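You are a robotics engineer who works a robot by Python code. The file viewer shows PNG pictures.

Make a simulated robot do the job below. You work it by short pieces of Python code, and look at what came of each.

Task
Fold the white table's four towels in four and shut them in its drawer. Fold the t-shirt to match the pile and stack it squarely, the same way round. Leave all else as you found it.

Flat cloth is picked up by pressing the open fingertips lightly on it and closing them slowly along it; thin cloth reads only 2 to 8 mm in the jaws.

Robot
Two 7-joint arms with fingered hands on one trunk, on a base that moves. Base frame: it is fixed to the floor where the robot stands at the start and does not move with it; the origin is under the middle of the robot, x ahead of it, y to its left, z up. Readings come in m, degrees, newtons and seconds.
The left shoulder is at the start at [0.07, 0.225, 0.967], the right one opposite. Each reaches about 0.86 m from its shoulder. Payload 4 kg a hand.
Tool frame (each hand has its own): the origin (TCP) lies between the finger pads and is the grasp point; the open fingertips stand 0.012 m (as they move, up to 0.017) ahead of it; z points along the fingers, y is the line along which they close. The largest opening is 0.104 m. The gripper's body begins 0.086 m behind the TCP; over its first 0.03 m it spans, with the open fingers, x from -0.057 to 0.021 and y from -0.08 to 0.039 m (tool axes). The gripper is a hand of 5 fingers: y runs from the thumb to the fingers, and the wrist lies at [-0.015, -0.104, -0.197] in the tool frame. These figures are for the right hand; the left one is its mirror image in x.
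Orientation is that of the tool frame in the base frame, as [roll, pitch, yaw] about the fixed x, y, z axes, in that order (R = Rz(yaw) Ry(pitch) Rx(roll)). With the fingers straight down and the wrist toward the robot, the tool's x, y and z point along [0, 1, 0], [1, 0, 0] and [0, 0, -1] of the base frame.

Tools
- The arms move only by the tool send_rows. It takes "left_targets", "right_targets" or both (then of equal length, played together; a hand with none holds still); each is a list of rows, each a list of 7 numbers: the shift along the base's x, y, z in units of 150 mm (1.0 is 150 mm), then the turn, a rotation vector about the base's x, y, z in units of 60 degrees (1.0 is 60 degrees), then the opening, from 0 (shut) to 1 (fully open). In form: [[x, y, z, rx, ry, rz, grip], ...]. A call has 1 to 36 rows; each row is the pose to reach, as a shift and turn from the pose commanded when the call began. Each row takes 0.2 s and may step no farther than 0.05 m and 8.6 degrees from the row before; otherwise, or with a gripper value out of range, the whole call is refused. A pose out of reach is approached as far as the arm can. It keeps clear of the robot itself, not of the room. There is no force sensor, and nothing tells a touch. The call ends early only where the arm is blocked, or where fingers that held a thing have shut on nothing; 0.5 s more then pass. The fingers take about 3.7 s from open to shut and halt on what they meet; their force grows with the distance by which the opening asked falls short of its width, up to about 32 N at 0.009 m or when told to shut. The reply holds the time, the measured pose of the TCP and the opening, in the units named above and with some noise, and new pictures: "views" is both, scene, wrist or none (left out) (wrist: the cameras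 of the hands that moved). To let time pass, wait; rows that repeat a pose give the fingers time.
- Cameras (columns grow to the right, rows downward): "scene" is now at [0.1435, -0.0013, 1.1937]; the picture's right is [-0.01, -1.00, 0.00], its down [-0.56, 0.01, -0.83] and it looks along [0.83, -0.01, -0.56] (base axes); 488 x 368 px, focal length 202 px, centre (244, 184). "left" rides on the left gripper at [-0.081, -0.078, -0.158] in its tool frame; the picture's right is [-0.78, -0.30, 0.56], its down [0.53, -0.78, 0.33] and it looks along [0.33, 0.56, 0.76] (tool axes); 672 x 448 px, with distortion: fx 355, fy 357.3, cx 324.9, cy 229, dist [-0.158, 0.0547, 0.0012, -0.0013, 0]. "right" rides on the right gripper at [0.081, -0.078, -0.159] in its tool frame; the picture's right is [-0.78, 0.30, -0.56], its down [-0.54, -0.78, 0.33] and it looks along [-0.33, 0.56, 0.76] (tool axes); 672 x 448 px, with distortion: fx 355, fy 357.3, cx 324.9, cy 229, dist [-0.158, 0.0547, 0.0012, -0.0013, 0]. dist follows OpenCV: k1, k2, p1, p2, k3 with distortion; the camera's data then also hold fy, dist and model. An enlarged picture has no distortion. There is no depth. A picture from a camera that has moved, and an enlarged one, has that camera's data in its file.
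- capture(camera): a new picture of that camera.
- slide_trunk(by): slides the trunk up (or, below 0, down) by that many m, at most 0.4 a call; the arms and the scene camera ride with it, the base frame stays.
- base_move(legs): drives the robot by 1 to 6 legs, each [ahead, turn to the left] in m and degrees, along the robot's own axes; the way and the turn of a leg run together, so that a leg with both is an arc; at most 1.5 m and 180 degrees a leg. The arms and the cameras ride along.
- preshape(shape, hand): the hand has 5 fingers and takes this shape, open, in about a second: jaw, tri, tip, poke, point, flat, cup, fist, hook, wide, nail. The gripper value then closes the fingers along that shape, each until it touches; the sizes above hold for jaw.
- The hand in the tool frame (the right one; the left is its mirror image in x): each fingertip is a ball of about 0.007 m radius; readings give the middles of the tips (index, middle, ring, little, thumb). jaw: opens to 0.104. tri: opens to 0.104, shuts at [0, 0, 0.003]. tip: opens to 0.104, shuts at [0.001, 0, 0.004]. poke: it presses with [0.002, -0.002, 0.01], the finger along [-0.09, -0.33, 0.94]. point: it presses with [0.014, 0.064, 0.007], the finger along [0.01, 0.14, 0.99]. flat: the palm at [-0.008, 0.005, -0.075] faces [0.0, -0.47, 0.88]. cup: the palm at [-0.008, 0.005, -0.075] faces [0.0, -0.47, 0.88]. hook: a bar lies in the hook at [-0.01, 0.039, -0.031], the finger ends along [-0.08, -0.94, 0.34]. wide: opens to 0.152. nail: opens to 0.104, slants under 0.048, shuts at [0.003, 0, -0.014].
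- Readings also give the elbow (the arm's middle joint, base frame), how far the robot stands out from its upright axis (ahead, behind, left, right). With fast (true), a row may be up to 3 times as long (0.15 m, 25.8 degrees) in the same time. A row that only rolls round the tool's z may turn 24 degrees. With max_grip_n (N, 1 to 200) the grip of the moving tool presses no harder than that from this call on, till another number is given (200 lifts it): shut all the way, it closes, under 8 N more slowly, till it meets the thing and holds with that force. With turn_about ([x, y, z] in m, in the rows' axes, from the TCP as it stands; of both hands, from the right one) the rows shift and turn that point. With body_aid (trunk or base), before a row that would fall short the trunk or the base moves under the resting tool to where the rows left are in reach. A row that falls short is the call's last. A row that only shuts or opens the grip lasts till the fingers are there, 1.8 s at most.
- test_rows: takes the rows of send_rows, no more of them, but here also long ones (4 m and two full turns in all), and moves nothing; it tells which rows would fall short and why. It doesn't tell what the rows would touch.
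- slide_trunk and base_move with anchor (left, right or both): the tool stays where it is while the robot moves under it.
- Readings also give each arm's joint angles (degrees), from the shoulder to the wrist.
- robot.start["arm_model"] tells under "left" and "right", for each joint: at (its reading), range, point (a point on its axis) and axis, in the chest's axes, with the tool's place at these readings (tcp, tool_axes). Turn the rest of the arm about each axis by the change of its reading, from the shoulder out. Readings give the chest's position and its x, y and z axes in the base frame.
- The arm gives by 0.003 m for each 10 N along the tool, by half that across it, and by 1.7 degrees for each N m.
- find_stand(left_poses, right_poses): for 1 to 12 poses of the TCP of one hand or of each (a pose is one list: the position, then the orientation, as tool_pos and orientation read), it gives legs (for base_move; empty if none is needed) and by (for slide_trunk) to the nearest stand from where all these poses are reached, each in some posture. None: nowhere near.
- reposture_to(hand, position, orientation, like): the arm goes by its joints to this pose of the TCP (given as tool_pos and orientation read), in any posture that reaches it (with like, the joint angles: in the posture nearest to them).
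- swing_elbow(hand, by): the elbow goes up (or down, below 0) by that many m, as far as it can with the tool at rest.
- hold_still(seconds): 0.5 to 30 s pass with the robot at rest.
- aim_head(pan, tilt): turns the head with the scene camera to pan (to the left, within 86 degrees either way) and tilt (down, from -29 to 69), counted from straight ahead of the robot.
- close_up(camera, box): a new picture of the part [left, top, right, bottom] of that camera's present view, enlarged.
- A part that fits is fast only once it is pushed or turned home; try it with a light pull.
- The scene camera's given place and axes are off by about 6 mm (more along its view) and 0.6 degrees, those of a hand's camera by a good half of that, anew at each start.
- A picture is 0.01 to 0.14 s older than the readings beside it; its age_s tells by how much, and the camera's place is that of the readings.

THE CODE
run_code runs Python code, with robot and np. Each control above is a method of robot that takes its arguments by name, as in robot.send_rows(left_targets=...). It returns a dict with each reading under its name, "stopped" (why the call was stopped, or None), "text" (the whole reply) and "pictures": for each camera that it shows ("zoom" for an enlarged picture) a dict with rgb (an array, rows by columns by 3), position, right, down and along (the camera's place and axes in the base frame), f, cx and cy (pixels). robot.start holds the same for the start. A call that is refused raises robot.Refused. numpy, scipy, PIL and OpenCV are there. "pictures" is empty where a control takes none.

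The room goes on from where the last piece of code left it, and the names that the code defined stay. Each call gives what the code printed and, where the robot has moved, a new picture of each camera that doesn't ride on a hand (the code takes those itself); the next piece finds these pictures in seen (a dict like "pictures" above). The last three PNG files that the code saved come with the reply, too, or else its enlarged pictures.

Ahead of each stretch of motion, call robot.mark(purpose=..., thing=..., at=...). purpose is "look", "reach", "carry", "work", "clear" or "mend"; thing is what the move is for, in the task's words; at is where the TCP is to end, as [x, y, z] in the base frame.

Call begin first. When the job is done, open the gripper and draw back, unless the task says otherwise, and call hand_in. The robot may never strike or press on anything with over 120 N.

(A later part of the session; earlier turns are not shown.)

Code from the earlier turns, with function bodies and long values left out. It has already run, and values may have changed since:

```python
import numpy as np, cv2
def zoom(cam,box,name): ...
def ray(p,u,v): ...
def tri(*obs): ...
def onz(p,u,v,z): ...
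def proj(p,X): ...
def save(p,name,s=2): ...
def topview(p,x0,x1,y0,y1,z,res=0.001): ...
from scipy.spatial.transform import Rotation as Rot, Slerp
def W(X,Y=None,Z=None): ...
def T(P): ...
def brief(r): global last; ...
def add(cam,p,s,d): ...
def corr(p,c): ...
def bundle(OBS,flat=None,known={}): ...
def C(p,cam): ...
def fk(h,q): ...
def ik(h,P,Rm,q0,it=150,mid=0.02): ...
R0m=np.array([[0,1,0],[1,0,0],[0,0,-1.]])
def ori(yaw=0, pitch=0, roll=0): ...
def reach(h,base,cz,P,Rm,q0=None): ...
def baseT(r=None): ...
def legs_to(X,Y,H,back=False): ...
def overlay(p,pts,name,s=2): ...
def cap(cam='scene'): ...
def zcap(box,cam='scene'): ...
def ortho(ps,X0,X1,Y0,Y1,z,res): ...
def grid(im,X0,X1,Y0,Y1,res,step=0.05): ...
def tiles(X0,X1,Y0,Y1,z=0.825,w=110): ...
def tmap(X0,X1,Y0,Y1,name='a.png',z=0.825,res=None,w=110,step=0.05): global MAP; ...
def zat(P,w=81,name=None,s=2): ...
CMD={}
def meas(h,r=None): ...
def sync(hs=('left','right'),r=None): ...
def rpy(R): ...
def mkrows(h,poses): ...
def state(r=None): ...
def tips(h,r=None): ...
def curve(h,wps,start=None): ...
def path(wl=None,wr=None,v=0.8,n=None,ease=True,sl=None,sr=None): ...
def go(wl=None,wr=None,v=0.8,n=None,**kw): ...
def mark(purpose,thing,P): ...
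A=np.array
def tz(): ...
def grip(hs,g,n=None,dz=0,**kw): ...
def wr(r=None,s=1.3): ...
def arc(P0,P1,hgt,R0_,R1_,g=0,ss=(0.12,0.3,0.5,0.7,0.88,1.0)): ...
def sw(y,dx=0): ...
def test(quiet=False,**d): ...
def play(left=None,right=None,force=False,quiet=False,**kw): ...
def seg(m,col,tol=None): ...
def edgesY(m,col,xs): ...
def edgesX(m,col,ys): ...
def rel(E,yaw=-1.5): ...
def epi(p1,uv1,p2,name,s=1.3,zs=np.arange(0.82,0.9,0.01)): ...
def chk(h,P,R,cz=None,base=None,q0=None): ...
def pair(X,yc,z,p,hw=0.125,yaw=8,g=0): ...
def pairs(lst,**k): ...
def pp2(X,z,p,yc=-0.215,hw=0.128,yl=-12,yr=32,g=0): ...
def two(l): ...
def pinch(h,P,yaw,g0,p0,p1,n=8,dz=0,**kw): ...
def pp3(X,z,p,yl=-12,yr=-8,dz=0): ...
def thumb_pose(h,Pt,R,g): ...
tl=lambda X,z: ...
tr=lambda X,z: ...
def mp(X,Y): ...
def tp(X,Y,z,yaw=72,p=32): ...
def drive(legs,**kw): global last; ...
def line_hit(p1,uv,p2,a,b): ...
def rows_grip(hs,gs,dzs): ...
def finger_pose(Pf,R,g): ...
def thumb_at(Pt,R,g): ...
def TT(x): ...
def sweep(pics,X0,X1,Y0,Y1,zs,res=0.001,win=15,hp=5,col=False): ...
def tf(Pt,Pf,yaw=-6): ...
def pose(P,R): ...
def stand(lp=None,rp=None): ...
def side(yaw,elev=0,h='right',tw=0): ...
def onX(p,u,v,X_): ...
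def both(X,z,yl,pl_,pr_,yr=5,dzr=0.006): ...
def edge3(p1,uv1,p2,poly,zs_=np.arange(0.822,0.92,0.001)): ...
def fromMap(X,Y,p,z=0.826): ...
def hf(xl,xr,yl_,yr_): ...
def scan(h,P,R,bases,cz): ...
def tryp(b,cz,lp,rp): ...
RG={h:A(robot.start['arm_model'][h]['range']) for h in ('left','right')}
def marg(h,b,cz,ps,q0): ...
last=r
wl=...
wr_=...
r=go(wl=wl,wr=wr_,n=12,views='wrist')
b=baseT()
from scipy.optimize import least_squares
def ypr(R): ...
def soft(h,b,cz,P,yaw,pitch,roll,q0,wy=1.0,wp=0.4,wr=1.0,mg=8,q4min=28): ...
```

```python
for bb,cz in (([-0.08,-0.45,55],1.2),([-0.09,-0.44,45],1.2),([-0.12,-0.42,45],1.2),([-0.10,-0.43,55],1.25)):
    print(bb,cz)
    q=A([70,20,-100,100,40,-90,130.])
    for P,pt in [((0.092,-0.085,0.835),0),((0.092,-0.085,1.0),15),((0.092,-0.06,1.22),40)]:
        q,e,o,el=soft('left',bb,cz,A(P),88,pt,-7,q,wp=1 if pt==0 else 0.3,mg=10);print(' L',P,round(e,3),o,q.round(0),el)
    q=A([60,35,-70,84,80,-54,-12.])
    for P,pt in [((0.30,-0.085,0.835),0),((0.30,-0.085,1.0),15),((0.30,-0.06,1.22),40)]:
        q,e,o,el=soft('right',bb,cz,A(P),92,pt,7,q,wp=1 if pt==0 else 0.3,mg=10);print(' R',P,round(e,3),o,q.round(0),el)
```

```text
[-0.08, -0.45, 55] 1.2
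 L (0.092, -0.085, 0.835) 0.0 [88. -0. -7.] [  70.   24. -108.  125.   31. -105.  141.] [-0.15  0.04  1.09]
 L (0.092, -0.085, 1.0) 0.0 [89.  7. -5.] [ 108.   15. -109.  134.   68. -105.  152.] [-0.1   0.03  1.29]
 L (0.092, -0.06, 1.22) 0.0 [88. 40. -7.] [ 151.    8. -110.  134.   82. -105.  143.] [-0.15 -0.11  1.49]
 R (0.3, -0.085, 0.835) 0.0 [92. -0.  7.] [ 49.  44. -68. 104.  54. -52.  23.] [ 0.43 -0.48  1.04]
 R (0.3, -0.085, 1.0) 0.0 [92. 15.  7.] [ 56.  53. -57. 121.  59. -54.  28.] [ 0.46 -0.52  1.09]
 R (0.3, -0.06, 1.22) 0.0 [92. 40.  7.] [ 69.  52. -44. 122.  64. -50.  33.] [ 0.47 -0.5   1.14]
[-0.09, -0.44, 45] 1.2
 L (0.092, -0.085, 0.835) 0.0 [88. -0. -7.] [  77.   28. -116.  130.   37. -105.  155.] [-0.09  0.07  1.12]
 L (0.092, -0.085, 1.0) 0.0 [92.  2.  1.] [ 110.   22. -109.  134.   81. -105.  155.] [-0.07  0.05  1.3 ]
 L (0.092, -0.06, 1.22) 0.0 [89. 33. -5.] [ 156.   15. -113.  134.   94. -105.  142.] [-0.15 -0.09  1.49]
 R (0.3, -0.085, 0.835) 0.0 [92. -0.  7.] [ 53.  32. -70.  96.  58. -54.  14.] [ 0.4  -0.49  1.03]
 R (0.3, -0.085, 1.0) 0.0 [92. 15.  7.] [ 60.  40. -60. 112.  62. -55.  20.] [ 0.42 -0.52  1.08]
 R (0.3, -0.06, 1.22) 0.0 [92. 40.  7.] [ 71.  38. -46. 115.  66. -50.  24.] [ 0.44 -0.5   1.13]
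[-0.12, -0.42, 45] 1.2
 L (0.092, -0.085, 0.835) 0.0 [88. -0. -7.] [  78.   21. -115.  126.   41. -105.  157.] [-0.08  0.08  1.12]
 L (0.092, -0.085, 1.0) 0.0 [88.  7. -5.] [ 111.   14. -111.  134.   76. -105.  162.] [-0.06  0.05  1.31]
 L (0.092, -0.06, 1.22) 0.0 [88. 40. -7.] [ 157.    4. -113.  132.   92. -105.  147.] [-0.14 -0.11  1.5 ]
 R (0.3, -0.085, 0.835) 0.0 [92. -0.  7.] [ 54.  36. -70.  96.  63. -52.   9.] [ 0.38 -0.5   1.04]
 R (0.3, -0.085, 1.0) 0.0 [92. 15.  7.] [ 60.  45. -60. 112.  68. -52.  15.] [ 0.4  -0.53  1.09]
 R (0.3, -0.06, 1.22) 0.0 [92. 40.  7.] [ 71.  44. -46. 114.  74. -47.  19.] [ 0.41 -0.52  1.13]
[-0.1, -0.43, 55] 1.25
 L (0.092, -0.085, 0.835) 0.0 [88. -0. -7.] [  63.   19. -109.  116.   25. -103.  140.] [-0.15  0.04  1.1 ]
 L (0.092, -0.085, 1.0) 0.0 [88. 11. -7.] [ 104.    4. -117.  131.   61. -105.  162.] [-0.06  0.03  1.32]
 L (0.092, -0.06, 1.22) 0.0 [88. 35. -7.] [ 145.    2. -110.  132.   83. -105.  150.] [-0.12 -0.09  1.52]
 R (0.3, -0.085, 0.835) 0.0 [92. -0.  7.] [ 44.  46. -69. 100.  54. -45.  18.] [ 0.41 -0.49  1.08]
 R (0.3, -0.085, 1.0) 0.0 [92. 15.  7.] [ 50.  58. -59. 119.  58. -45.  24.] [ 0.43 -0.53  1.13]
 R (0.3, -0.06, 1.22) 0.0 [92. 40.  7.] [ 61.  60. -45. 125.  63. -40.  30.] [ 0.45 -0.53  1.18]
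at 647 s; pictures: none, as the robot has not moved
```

```python
def margs(h,b,cz,ps,seeds):
    best=(-99,None)
    for q0 in seeds:
        m,q=marg(h,b,cz,ps,q0)
        if m>best[0]: best=(m,q)
    return best
res=[]
for yl in (70,85):
  LP=[(A([0.092,-0.085,0.835]),ori(yl,0,-7)),(A([0.092,-0.085,1.0]),ori(yl-5,10,-7)),(A([0.092,-0.085,1.2]),ori(yl-10,25,-7))]
  RP=[(A([0.30,-0.085,0.835]),ori(92,0,7)),(A([0.30,-0.085,1.0]),ori(92,10,7)),(A([0.30,-0.085,1.2]),ori(92,25,7))]
  res=[]
  for bx in (-0.12,-0.17,-0.22,-0.27):
    for by in (-0.346,-0.42,-0.49):
      for H in (35,45,55,65):
        for cz in (1.18,1.26):
          ml,ql=margs('left',[bx,by,H],cz,LP,[A([70,10,-100,100,30,-90,120.]),A([90,0,-110,100,60,-90,140.])])
          mr,qr=margs('right',[bx,by,H],cz,RP,[A([60,35,-70,84,80,-54,-12.])])
          res.append((round(min(ml,mr),1),bx,by,H,cz,round(ml,1),round(mr,1)))
  res.sort(key=lambda x:-x[0]);print(yl)
  for x in res[:12]: print(x)
  print([x for x in res if x[1]==-0.22 and x[2]==-0.346])
```

```text
70
(np.float64(28.1), -0.22, -0.49, 55, 1.18, np.float64(28.7), np.float64(28.1))
(np.float64(26.5), -0.17, -0.49, 65, 1.18, np.float64(26.5), np.float64(36.7))
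(np.float64(22.5), -0.22, -0.49, 55, 1.26, np.float64(22.7), np.float64(22.5))
(np.float64(21.3), -0.27, -0.49, 55, 1.18, np.float64(25.9), np.float64(21.3))
(np.float64(21.2), -0.22, -0.49, 65, 1.18, np.float64(21.2), np.float64(34.1))
(np.float64(21.1), -0.17, -0.49, 65, 1.26, np.float64(21.1), np.float64(31.9))
(np.float64(20.9), -0.17, -0.42, 65, 1.18, np.float64(20.9), np.float64(25.9))
(np.float64(20.5), -0.22, -0.49, 45, 1.18, np.float64(20.9), np.float64(20.5))
(np.float64(19.7), -0.22, -0.49, 65, 1.26, np.float64(19.7), np.float64(28.8))
(np.float64(19.4), -0.22, -0.42, 55, 1.26, np.float64(19.4), np.float64(31.1))
(np.float64(19.3), -0.22, -0.42, 55, 1.18, np.float64(19.3), np.float64(36.3))
(np.float64(19.3), -0.27, -0.42, 55, 1.18, np.float64(19.3), np.float64(30.1))
[(np.float64(8.0), -0.22, -0.346, 55, 1.18, np.float64(8.0), np.float64(32.3)), (np.float64(7.6), -0.22, -0.346, 55, 1.26, np.float64(7.6), np.float64(29.9)), (np.float64(6.5), -0.22, -0.346, 65, 1.18, np.float64(6.5), np.float64(26.4)), (np.float64(4.3), -0.22, -0.346, 65, 1.26, np.float64(4.3), np.float64(24.9)), (np.float64(3.3), -0.22, -0.346, 45, 1.18, np.float64(3.3), np.float64(37.9)), (np.float64(2.9), -0.22, -0.346, 45, 1.26, np.float64(2.9), np.float64(32.7)), (np.float64(2.5), -0.22, -0.346, 35, 1.26, np.float64(2.5), np.float64(26.4)), (np.float64(2.1), -0.22, -0.346, 35, 1.18, np.float64(2.1), np.float64(31.8))]
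85
(np.float64(18.1), -0.17, -0.49, 65, 1.26, np.float64(18.1), np.float64(31.9))
(np.float64(17.7), -0.17, -0.49, 65, 1.18, np.float64(17.7), np.float64(36.7))
(np.float64(17.2), -0.12, -0.49, 65, 1.18, np.float64(17.2), np.float64(29.4))
(np.float64(17.1), -0.12, -0.49, 65, 1.26, np.float64(17.1), np.float64(24.4))
(np.float64(16.9), -0.22, -0.49, 65, 1.18, np.float64(16.9), np.float64(34.1))
(np.float64(16.9), -0.27, -0.49, 55, 1.18, np.float64(16.9), np.float64(21.3))
(np.float64(15.4), -0.22, -0.49, 55, 1.26, np.float64(15.4), np.float64(22.5))
(np.float64(14.9), -0.27, -0.49, 55, 1.26, np.float64(17.9), np.float64(14.9))
(np.float64(14.7), -0.22, -0.49, 55, 1.18, np.float64(14.7), np.float64(28.1))
(np.float64(13.9), -0.22, -0.49, 65, 1.26, np.float64(13.9), np.float64(28.8))
(np.float64(13.5), -0.17, -0.49, 55, 1.26, np.float64(13.5), np.float64(28.2))
(np.float64(13.1), -0.17, -0.49, 55, 1.18, np.float64(13.1), np.float64(33.6))
[(np.float64(2.6), -0.22, -0.346, 55, 1.26, np.float64(2.6), np.float64(29.9)), (np.float64(2.6), -0.22, -0.346, 65, 1.18, np.float64(2.6), np.float64(26.4)), (np.float64(2.4), -0.22, -0.346, 35, 1.18, np.float64(2.4), np.float64(31.8)), (np.float64(2.4), -0.22, -0.346, 35, 1.26, np.float64(2.4), np.float64(26.4)), (np.float64(2.4), -0.22, -0.346, 45, 1.26, np.float64(2.4), np.float64(32.7)), (np.float64(2.4), -0.22, -0.346, 65, 1.26, np.float64(2.4), np.float64(24.9)), (np.float64(2.2), -0.22, -0.346, 55, 1.18, np.float64(2.2), np.float64(32.3)), (np.float64(2.0), -0.22, -0.346, 45, 1.18, np.float64(2.0), np.float64(37.9))]
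at 647 s; pictures: none, as the robot has not moved
```

```python
mark('reach','t-shirt open end',[0.092,-0.085,0.86])
r=go(wl=[(A([0.08,-0.08,0.945]),ori(-25,0),0.5),(A([0.075,-0.08,0.94]),ori(25,0,-4),0.55)],wr=[(A([0.30,-0.095,0.94]),ori(91,-4,3),0.52),(A([0.305,-0.09,0.935]),ori(92,0,7),0.55)],v=0.9)
r=drive([[0,34],[-0.115,0]],anchor='both');state()
r=robot.aim_head(pan=-12,tilt=48);last=r
tmap(-0.03,0.42,-0.45,0.05,'c.png',z=0.835)
```

```text
left hand would fall short: row 10, 11, 12, 13, 14 (row 10: joint 4 at its end (1 is at the shoulder); short by 0.003 m and 9.0 degrees; the last pose is in reach with the trunk moved by 0.1 m; with body_aid the robot looks for a place from which the rows are in reach)
Traceback (most recent call last):
  File "code261", line 2, in <module>
    r=go(wl=[(A([0.08,-0.08,0.945]),ori(-25,0),0.5),(A([0.075,-0.08,0.94]),ori(25,0,-4),0.55)],wr=[(A([0.30,-0.095,0.94]),ori(91,-4,3),0.52),(A([0.305,-0.09,0.935]),ori(92,0,7),0.55)],v=0.9)
  File "code13", line 63, in go
    def go(wl=None,wr=None,v=0.8,n=None,**kw): return play(**path(wl,wr,v,n),**kw)
                                                      ~~~~^^^^^^^^^^^^^^^^^^^^^^^^
  File "code25", line 13, in play
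    if not force and not test(left=left,right=right): raise RuntimeError('not in reach; nothing moved')
                                                      ^^^^^^^^^^^^^^^^^^^^^^^^^^^^^^^^^^^^^^^^^^^^^^^^^
RuntimeError: not in reach; nothing moved
at 647 s; pictures: scene
```

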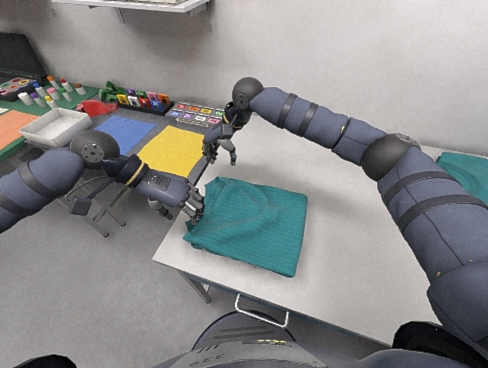

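```python
q=None
for bb in ([-0.219,-0.346,40],[-0.219,-0.346,56.6],[-0.282,-0.442,56.6]):
    q=chk('left',CMD['left'][0],CMD['left'][1],base=bb,q0=q)
q=None
for bb in ([-0.219,-0.346,40],[-0.219,-0.346,56.6],[-0.282,-0.442,56.6]):
    q=chk('right',CMD['right'][0],CMD['right'][1],base=bb,q0=q)
```

```text
left [ 0.085 -0.08   0.945] e 0.0 [ 64.  30. -65. 104. 103. -80. -52.] [-0.2   0.16  1.06]
left [ 0.085 -0.08   0.945] e 0.0 [ 69.   7. -70.  87. 103. -85. -61.] [-0.22  0.11  1.07]
left [ 0.085 -0.08   0.945] e 0.0 [ 75.  -3. -69.  52. 106. -93. -82.] [-0.23 -0.01  1.1 ]
right [ 0.297 -0.1    0.945] e 0.0 [ 72.  44. -70.  99.  77. -70.   2.] [ 0.3  -0.48  1.11]
right [ 0.297 -0.1    0.945] e 0.0 [ 66.  72. -66. 113.  80. -65.   7.] [ 0.33 -0.49  1.14]
right [ 0.297 -0.1    0.945] e 0.0 [ 71.  54. -66.  86.  81. -68.  -5.] [ 0.27 -0.48  1.12]
at 647 s; pictures: none, as the robot has not moved
```

```python
r=drive([[0,34],[-0.115,0]],anchor='both');state()
r=robot.aim_head(pan=-14,tilt=45);last=r
tmap(-0.03,0.42,-0.45,0.05,'c.png',z=0.835)
```

```text
base [-0.2841 -0.4445 57.2   ] stopped None
left [ 0.0843 -0.0795  0.945 ] err mm [0. 0. 0.] deg 0.0 w 0.0504 elb [-0.23 -0.02  1.1 ] q [75, -4, -68, 51, 105, -94, -83]
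right [ 0.2966 -0.0998  0.9449] err mm [0. 0. 0.] deg 0.0 w 0.051 elb [ 0.27 -0.48  1.12] q [72, 55, -67, 86, 82, -68, -5]
t 655.0 cz 1.1786 stopped None
at 656 s; pictures: scene, c.png
```

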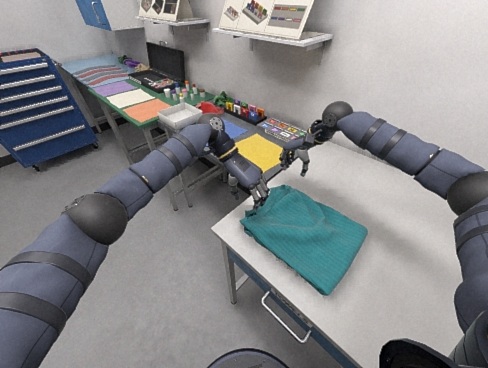

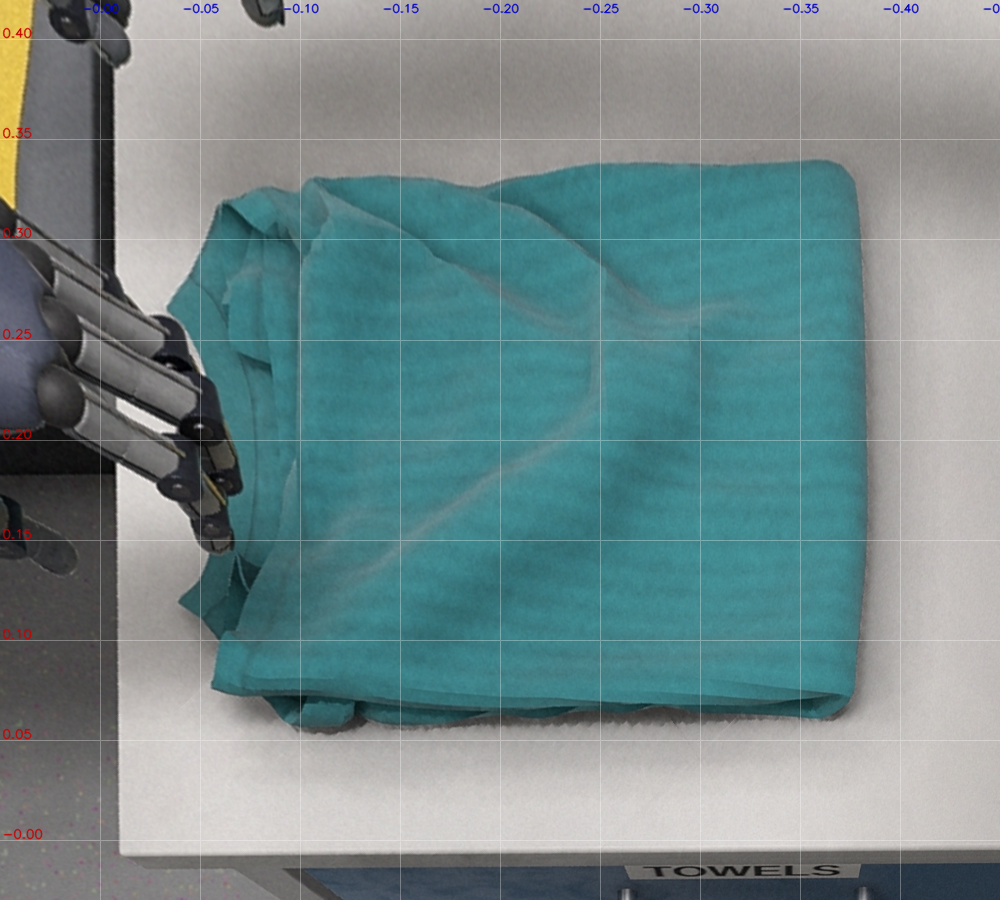

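```python
pl=cap('left');pr=cap('right')
zl=zcap([190,240,490,440],'left');save(zl,'a.png',1.5)
zr=zcap([130,170,370,330],'right');save(zr,'b.png',1.5)
zs=zat([0.09,-0.09,0.84],w=60,name='c.png',s=2)
```

```text
at 656 s; pictures: a.png, b.png, c.png
```

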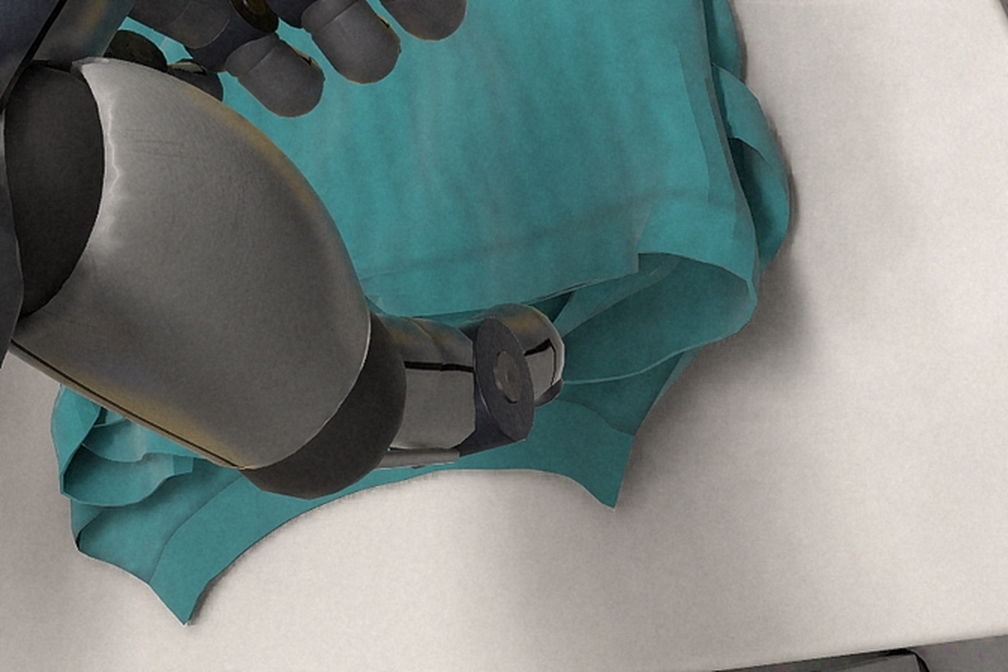

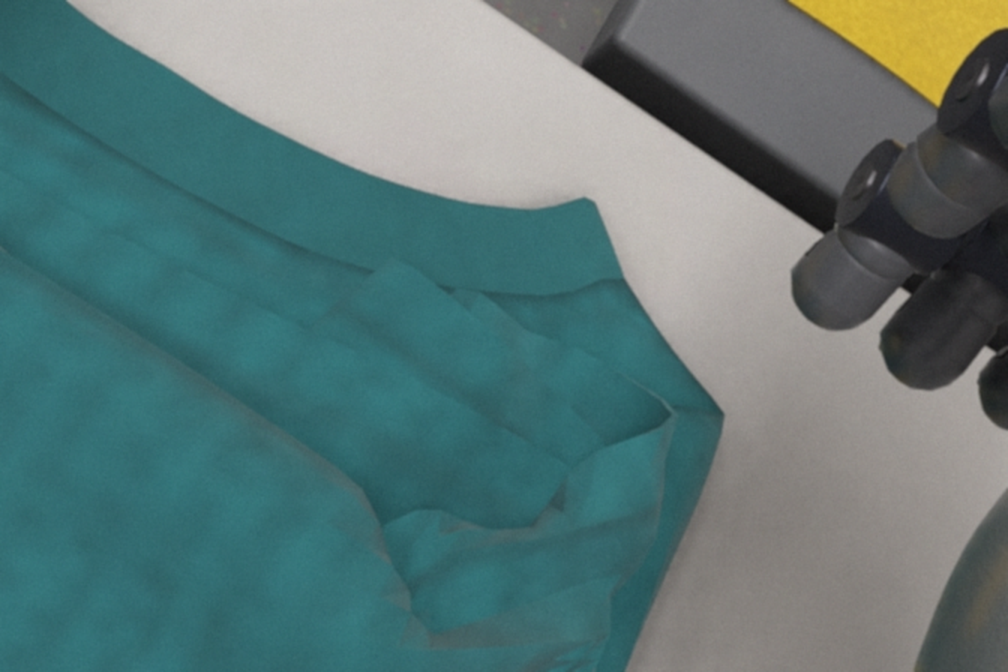

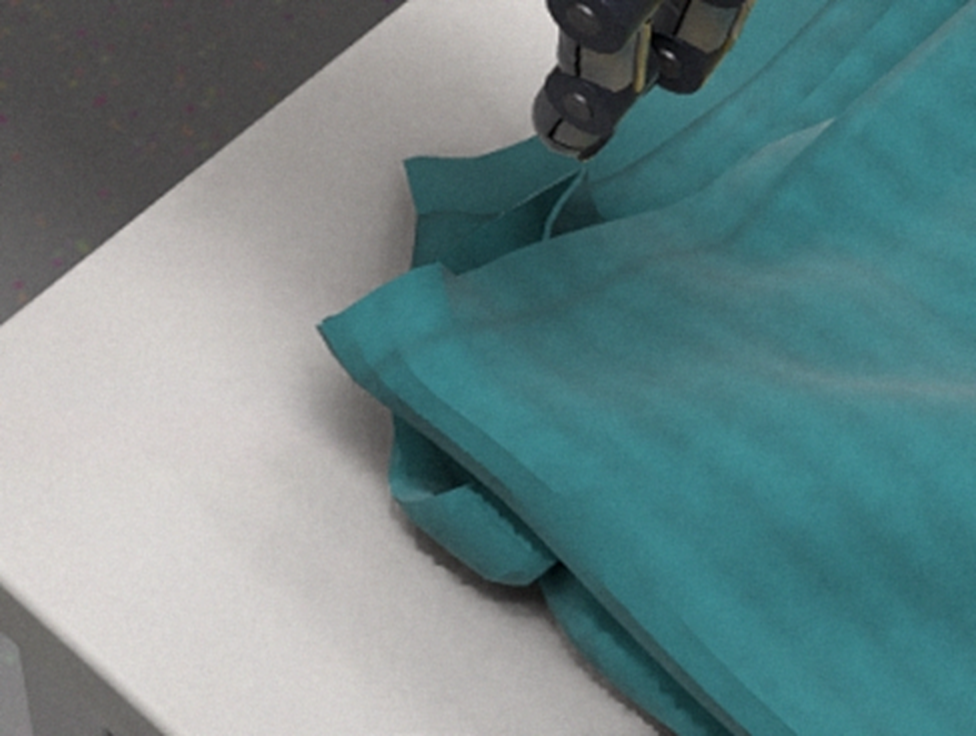

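```python
def tfr(Pt,Pf,yaw,roll):
    d_=A(Pf)-A(Pt); sep=np.linalg.norm(d_); pt=np.degrees(np.arctan2(d_[2],np.hypot(d_[0],d_[1])))
    return thumb_at(Pt,ori(yaw,pt,roll),max(0,(sep-0.015)/0.104))
TL=A([0.101,-0.123,0.837]); FL=A([0.101,-0.042,0.830])
TR=A([0.298,-0.121,0.836]); FR=A([0.298,-0.035,0.830])
up=A([0,0,0.04])
hl=tfr(TL+up,FL+up,90,-6); hr=tfr(TR+up,FR+up,90,6)
wl=[(A([0.075,-0.08,0.94]),ori(-25,0),0.55),(A([0.08,-0.08,0.92]),ori(35,-2,-4),0.6),hl]
wr_=[(A([0.30,-0.095,0.935]),ori(90,-7,3),0.55),(A([0.30,-0.085,0.91]),ori(90,-5,6),0.62),hr]
q=None
for w in wl: q=chk('left',w[0],w[1],q0=q)
mark('reach','t-shirt open end',hl[0]-up)
r=go(wl=wl,wr=wr_,v=0.9,views='wrist')
print(tips('left'),tips('right'))
pl=r['pictures']['left'];pr=r['pictures']['right']
save(pl,'a.png',1.5);save(pr,'b.png',1.5)
```

```text
left [ 0.075 -0.08   0.94 ] e 0.0 [ 72.  13. -74.  88.  80. -64. -13.] [-0.32  0.03  1.09]
left [ 0.08 -0.08  0.92] e 0.0 [ 70.   9. -78.  98.  41. -81.  64.] [-0.3   0.01  1.07]
left [ 0.101 -0.082  0.876] e 0.0 [  63.   -9.  -77.   79.   27. -107.  109.] [-0.22 -0.06  1.03]
left [ 0.1    -0.0814  0.8757] err mm [-0.7  0.4 -0.7] deg 0.3 w 0.0657 elb [-0.21 -0.03  1.08] q [73, -7, -89, 80, 42, -101, 119]
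right [ 0.2979 -0.0777  0.8754] err mm [-0.4 -0.4 -0.5] deg 0.4 w 0.0719 elb [ 0.26 -0.47  1.09] q [64, 51, -66, 77, 85, -58, -11]
t 661.1 cz 1.1777 stopped None
[[ 0.1059 -0.0421  0.8693]
 [ 0.0889 -0.0418  0.8673]
 [ 0.0724 -0.0405  0.8698]
 [ 0.0571 -0.0388  0.8801]
 [ 0.1007 -0.1223  0.8756]] [[ 0.2918 -0.0354  0.869 ]
 [ 0.3084 -0.0355  0.867 ]
 [ 0.326  -0.0352  0.868 ]
 [ 0.3424 -0.032   0.881 ]
 [ 0.2977 -0.1214  0.8759]]
at 661 s; pictures: scene, a.png, b.png
```

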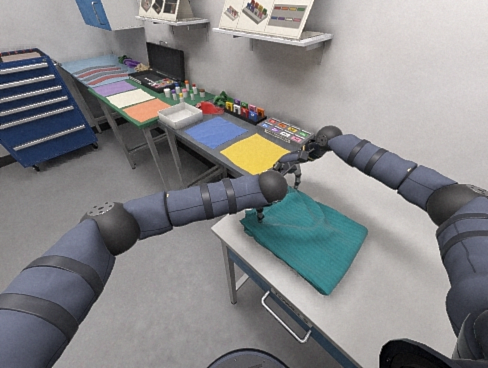

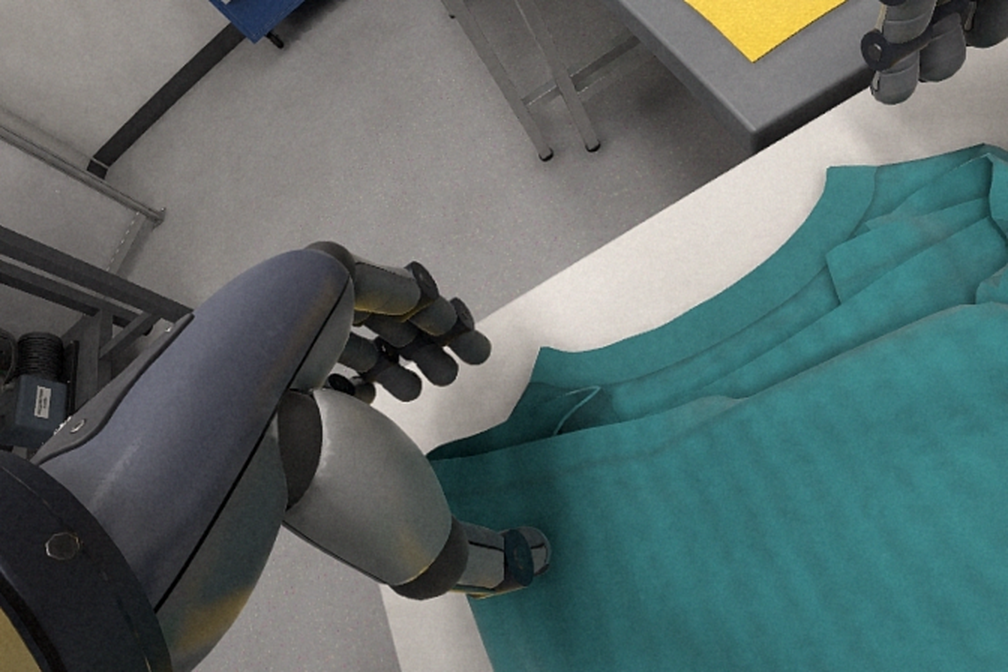

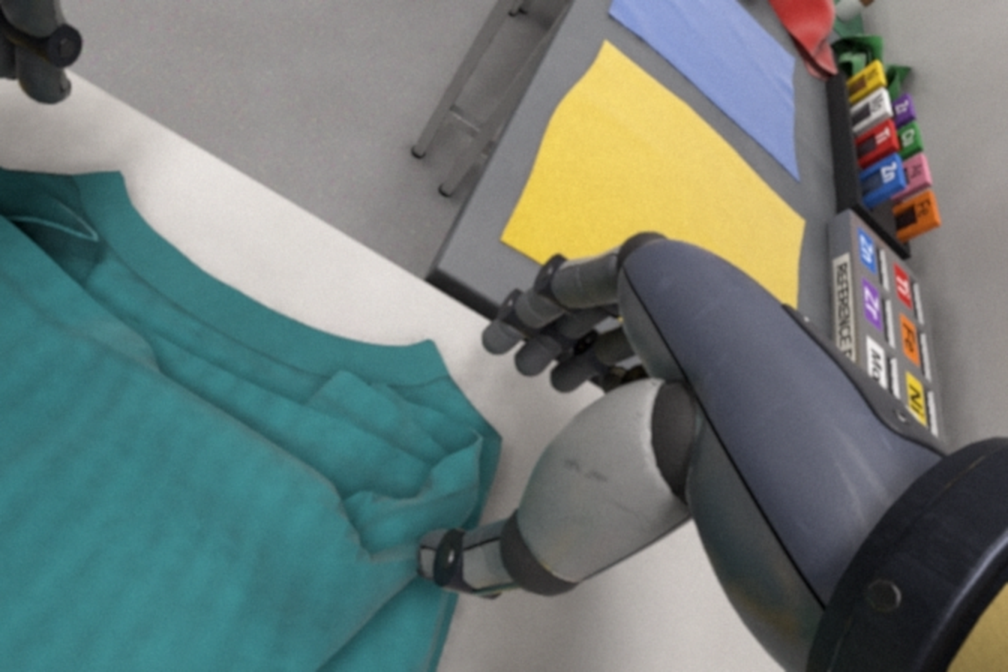

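```python
for uv in [(541,346),(530,385),(507,420),(428,455),(828,166),(875,165),(985,144)]: print('L',uv,T(onz(pl,uv[0]/1.5,uv[1]/1.5,0.825)))
for uv in [(432,340),(447,377),(500,437),(122,171)]: print('R',uv,T(onz(pr,uv[0]/1.5,uv[1]/1.5,0.825)))
TL=A([0.104,-0.124,0.8375]); FL=A([0.104,-0.042,0.8300])
TR=A([0.296,-0.121,0.8365]); FR=A([0.296,-0.035,0.8305])
dl=tfr(TL,FL,90,-4); dr=tfr(TR,FR,90,5)
r=go(wl=[dl],wr=[dr],v=0.3,views='wrist')
print(tips('left'),tips('right'))
save(r['pictures']['left'],'a.png',1.5);save(r['pictures']['right'],'b.png',1.5)
```

```text
L (541, 346) [ 0.1202 -0.0306  0.825 ]
L (530, 385) [ 0.1077 -0.0454  0.825 ]
L (507, 420) [ 0.0908 -0.0552  0.825 ]
L (428, 455) [ 0.0457 -0.0516  0.825 ]
L (828, 166) [ 0.2728 -0.0256  0.825 ]
L (875, 165) [ 0.2876 -0.0368  0.825 ]
L (985, 144) [ 0.3231 -0.0533  0.825 ]
R (432, 340) [ 0.2746 -0.0269  0.825 ]
R (447, 377) [ 0.2885 -0.0397  0.825 ]
R (500, 437) [ 0.3238 -0.0532  0.825 ]
R (122, 171) [ 0.1201 -0.0329  0.825 ]
left [ 0.1039 -0.0825  0.8377] err mm [ 0.1 -0.3  1. ] deg 0.2 w 0.067 elb [-0.21 -0.05  1.06] q [70, -9, -91, 74, 40, -98, 117]
right [ 0.2967 -0.0774  0.8364] err mm [ 0.4 -0.1 -0. ] deg 0.3 w 0.0683 elb [ 0.26 -0.47  1.07] q [60, 49, -66, 75, 83, -54, -12]
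t 663.0 cz 1.1778 stopped None
[[ 0.1099 -0.0434  0.8308]
 [ 0.0934 -0.0421  0.8291]
 [ 0.0764 -0.0414  0.8324]
 [ 0.0615 -0.0395  0.8431]
 [ 0.1035 -0.1245  0.8383]] [[ 0.2907 -0.0351  0.83  ]
 [ 0.3073 -0.0352  0.8284]
 [ 0.3249 -0.0349  0.8297]
 [ 0.341  -0.0318  0.843 ]
 [ 0.2966 -0.1212  0.8373]]
at 663 s; pictures: scene, a.png, b.png
```

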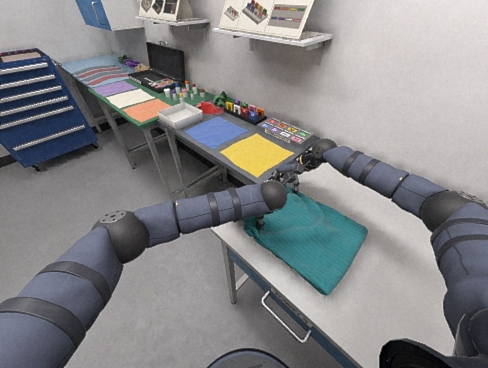

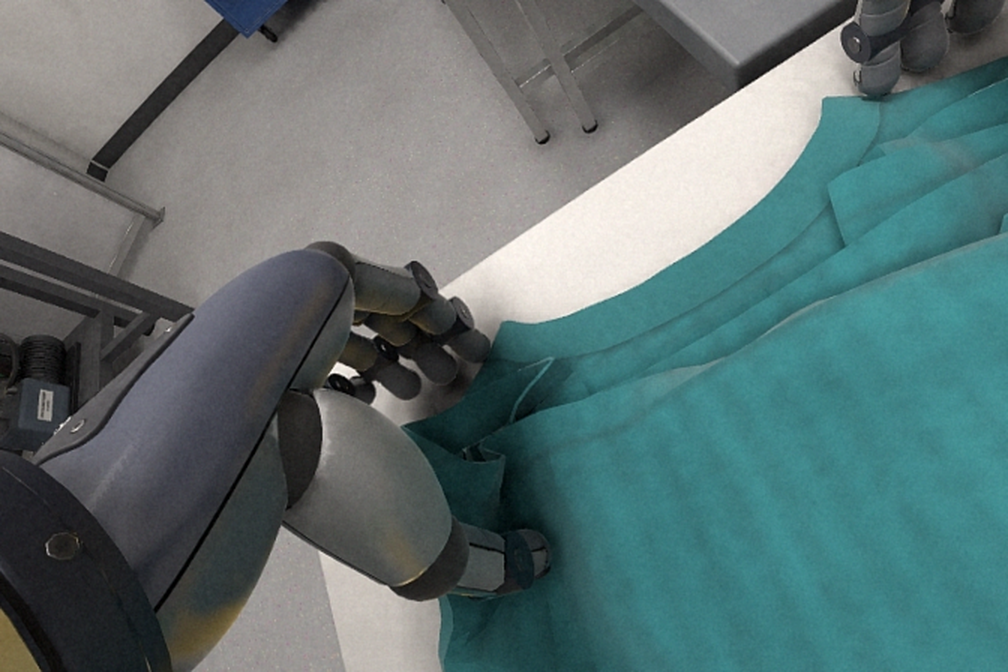

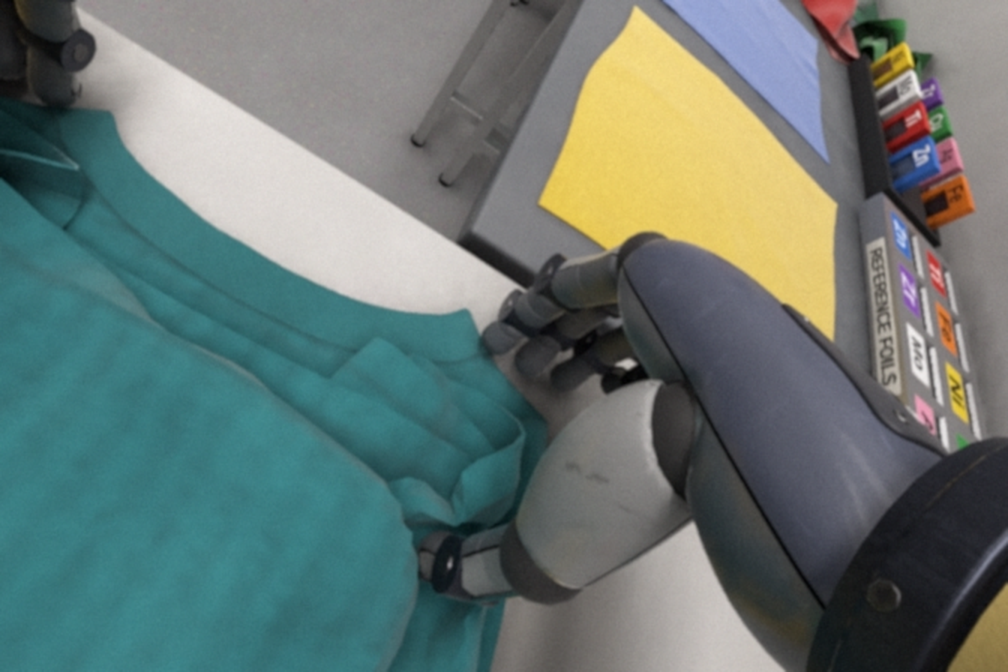

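```python
def seq(T0,F0,T1,F1,roll,n):
    return [tfr(T0+(T1-T0)*s,F0+(F1-F0)*s,90,roll) for s in np.linspace(0,1,n+1)[1:]]
TL1=A([0.104,-0.118,0.8365]); FL1=A([0.104,-0.086,0.8300])
TR1=A([0.296,-0.115,0.8355]); FR1=A([0.296,-0.083,0.8302])
r=play(left=seq(TL,FL,TL1,FL1,-4,11),right=seq(TR,FR,TR1,FR1,5,11),views='wrist')
print(tips('left'),tips('right'))
save(r['pictures']['left'],'a.png',1.5);save(r['pictures']['right'],'b.png',1.5)
```

```text
left [ 0.1031 -0.1009  0.8368] err mm [-0.7  0.1  0.7] deg 0.3 w 0.0166 elb [-0.21 -0.05  1.06] q [68, -8, -88, 75, 43, -98, 116]
right [ 0.297  -0.098   0.8373] err mm [ 0.7 -0.   1.6] deg 0.2 w 0.0169 elb [ 0.26 -0.47  1.08] q [62, 50, -69, 76, 83, -58, -11]
t 665.7 cz 1.1784 stopped None
[[ 0.1097 -0.0873  0.8309]
 [ 0.0927 -0.0863  0.8301]
 [ 0.0752 -0.0885  0.8322]
 [ 0.0607 -0.0844  0.8432]
 [ 0.1048 -0.1023  0.8394]] [[ 0.291  -0.0828  0.8308]
 [ 0.308  -0.083   0.8314]
 [ 0.325  -0.0844  0.8327]
 [ 0.3407 -0.082   0.843 ]
 [ 0.2962 -0.0987  0.8391]]
at 666 s; pictures: scene, a.png, b.png
```

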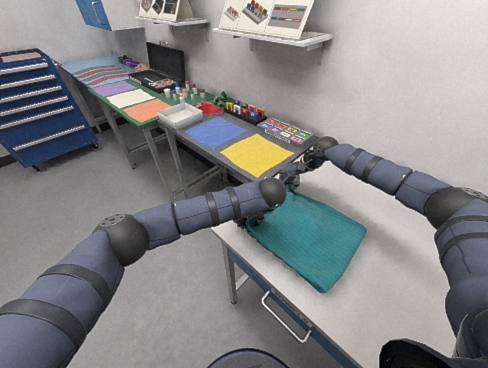

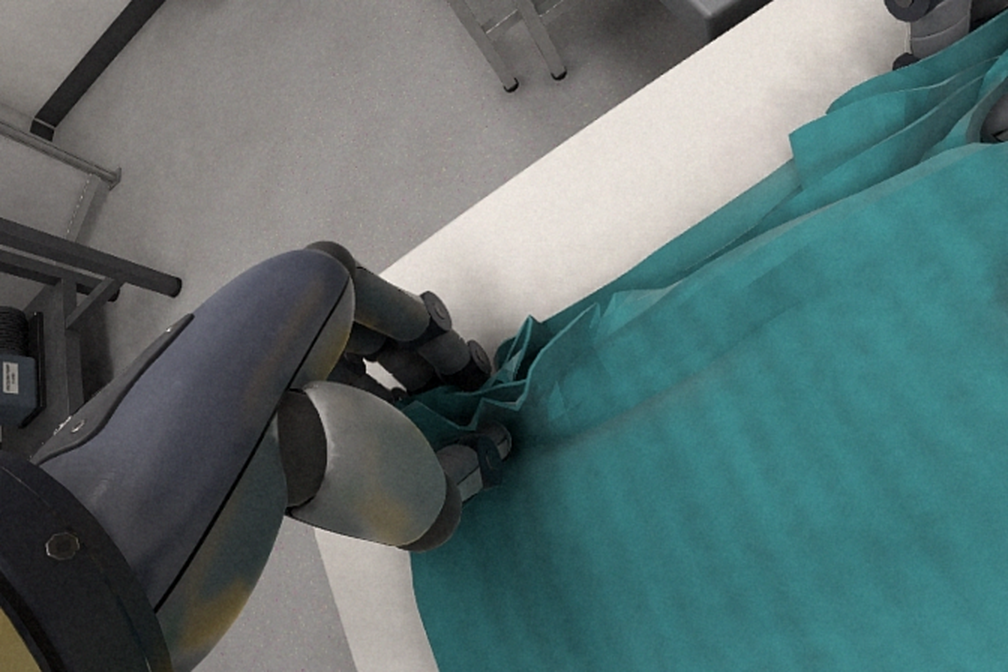

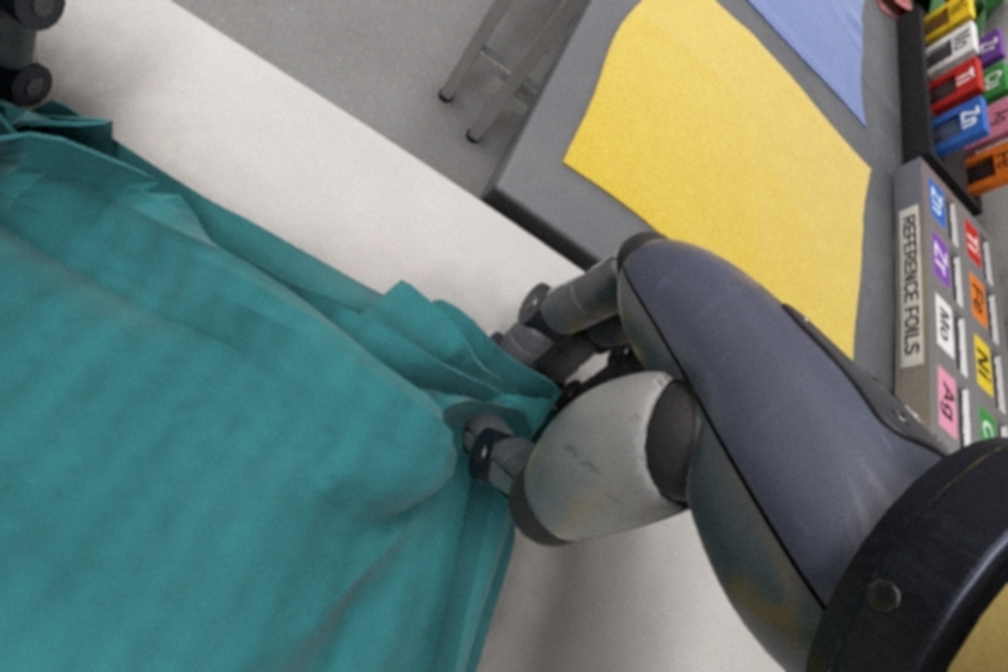

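```python
r=grip(['left','right'],0,n=5)
print(tips('left'),tips('right'))
mark('carry','t-shirt',[0.55,-1.11,1.19])
r=go(wl=[(CMD['left'][0]+[0,0.003,0.06],ori(88,-6,-5),0)],wr=[(CMD['right'][0]+[0,0.003,0.06],ori(90,-6,6),0)],v=0.3,views='wrist')
save(r['pictures']['left'],'a.png',1.5);save(r['pictures']['right'],'b.png',1.5)
zs=zat([0.12,-0.15,0.86],w=110,name='c.png',s=2)
```

```text
left [ 0.1035 -0.1015  0.837 ] err mm [-0.3 -0.6  0.9] deg 0.2 w 0.0068 elb [-0.21 -0.05  1.06] q [68, -8, -88, 75, 43, -98, 116]
right [ 0.297  -0.0988  0.8368] err mm [ 0.7 -0.7  1.1] deg 0.2 w 0.0077 elb [ 0.26 -0.47  1.08] q [62, 50, -69, 76, 83, -58, -11]
t 668.7 cz 1.1784 stopped None
[[ 0.105  -0.0896  0.8317]
 [ 0.093  -0.0916  0.8309]
 [ 0.0752 -0.095   0.8333]
 [ 0.0607 -0.0915  0.8441]
 [ 0.1043 -0.1064  0.8368]] [[ 0.2823 -0.0911  0.8347]
 [ 0.3079 -0.0867  0.8296]
 [ 0.3246 -0.0898  0.8333]
 [ 0.341  -0.0863  0.8433]
 [ 0.2977 -0.1012  0.8376]]
left [ 0.1038 -0.0986  0.8963] err mm [-0.  -0.6  0.2] deg 0.2 w 0.0047 elb [-0.21 -0.03  1.1 ] q [77, -8, -90, 80, 47, -102, 118]
right [ 0.2966 -0.0956  0.8952] err mm [ 0.4 -0.6 -0.5] deg 0.3 w 0.0048 elb [ 0.26 -0.48  1.1 ] q [66, 54, -66, 81, 86, -62, -9]
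t 670.6 cz 1.1787 stopped None
at 671 s; pictures: scene, a.png, b.png, c.png
```

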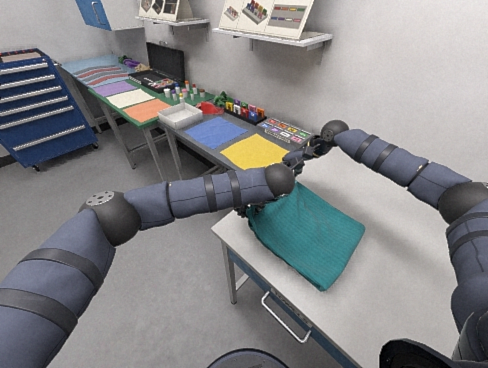

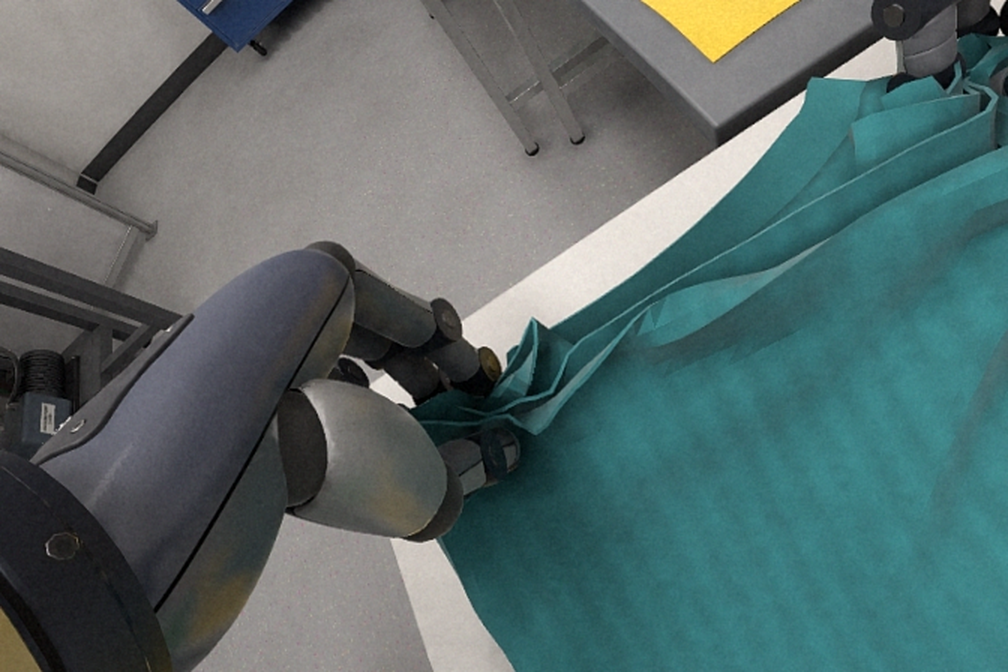

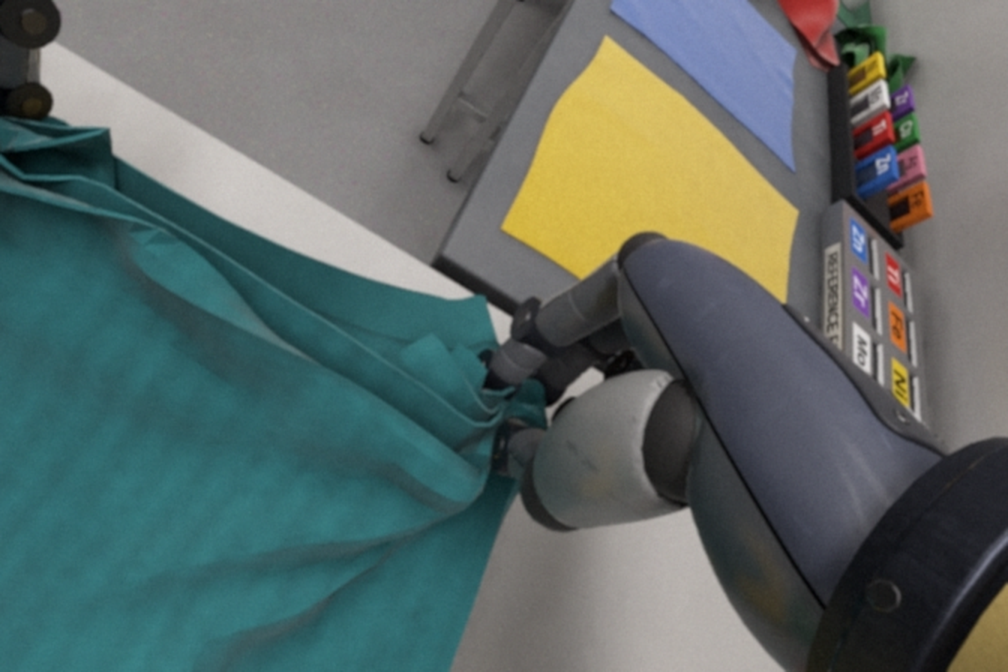

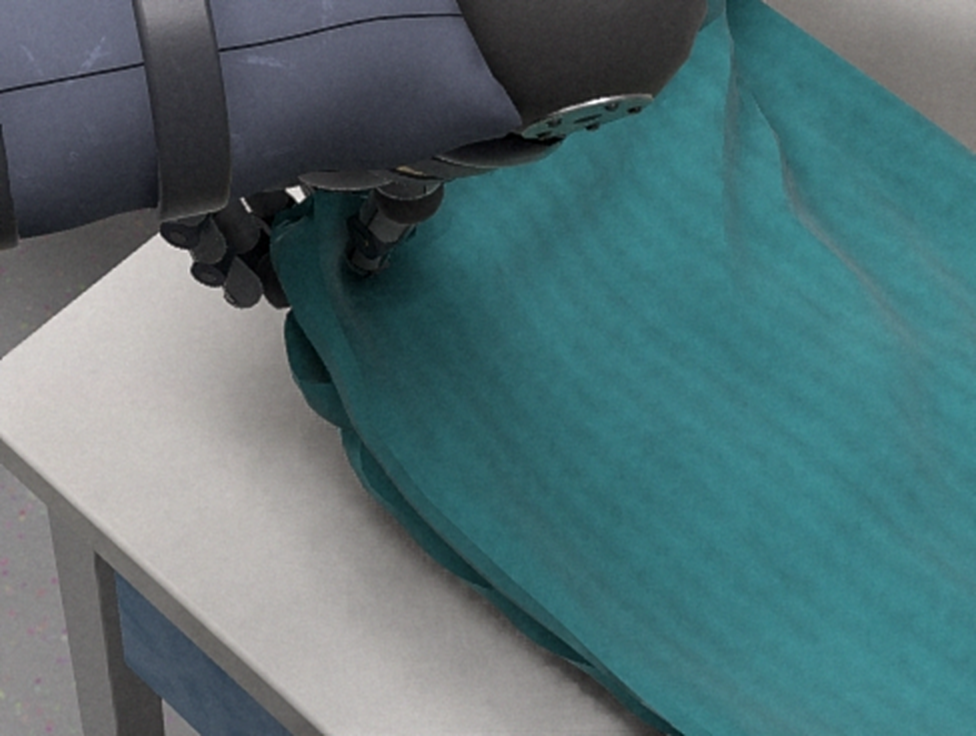

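```python
pl=r['pictures']['left'];pr=r['pictures']['right']
print(TT(tri((pl,808/1.5,78/1.5),(pr,486/1.5,296/1.5))))
print(TT(tri((pl,533/1.5,318/1.5),(pr,108/1.5,129/1.5))))
zl=zcap([500,0,672,115],'left');save(zl,'a.png',1.5)
zr=zcap([250,180,410,330],'right');save(zr,'b.png',1.5)
print(tips('right'))
```

```text
(array([ 0.2797, -0.0321,  0.8781]), [0.0002, 0.0002])
(array([ 0.1399, -0.0724,  0.9095]), [0.0008, 0.0008])
[[ 0.2897 -0.0883  0.8921]
 [ 0.3084 -0.0804  0.8873]
 [ 0.3243 -0.0888  0.8926]
 [ 0.3402 -0.0867  0.9023]
 [ 0.3034 -0.0918  0.8961]]
at 671 s; pictures: a.png, b.png
```

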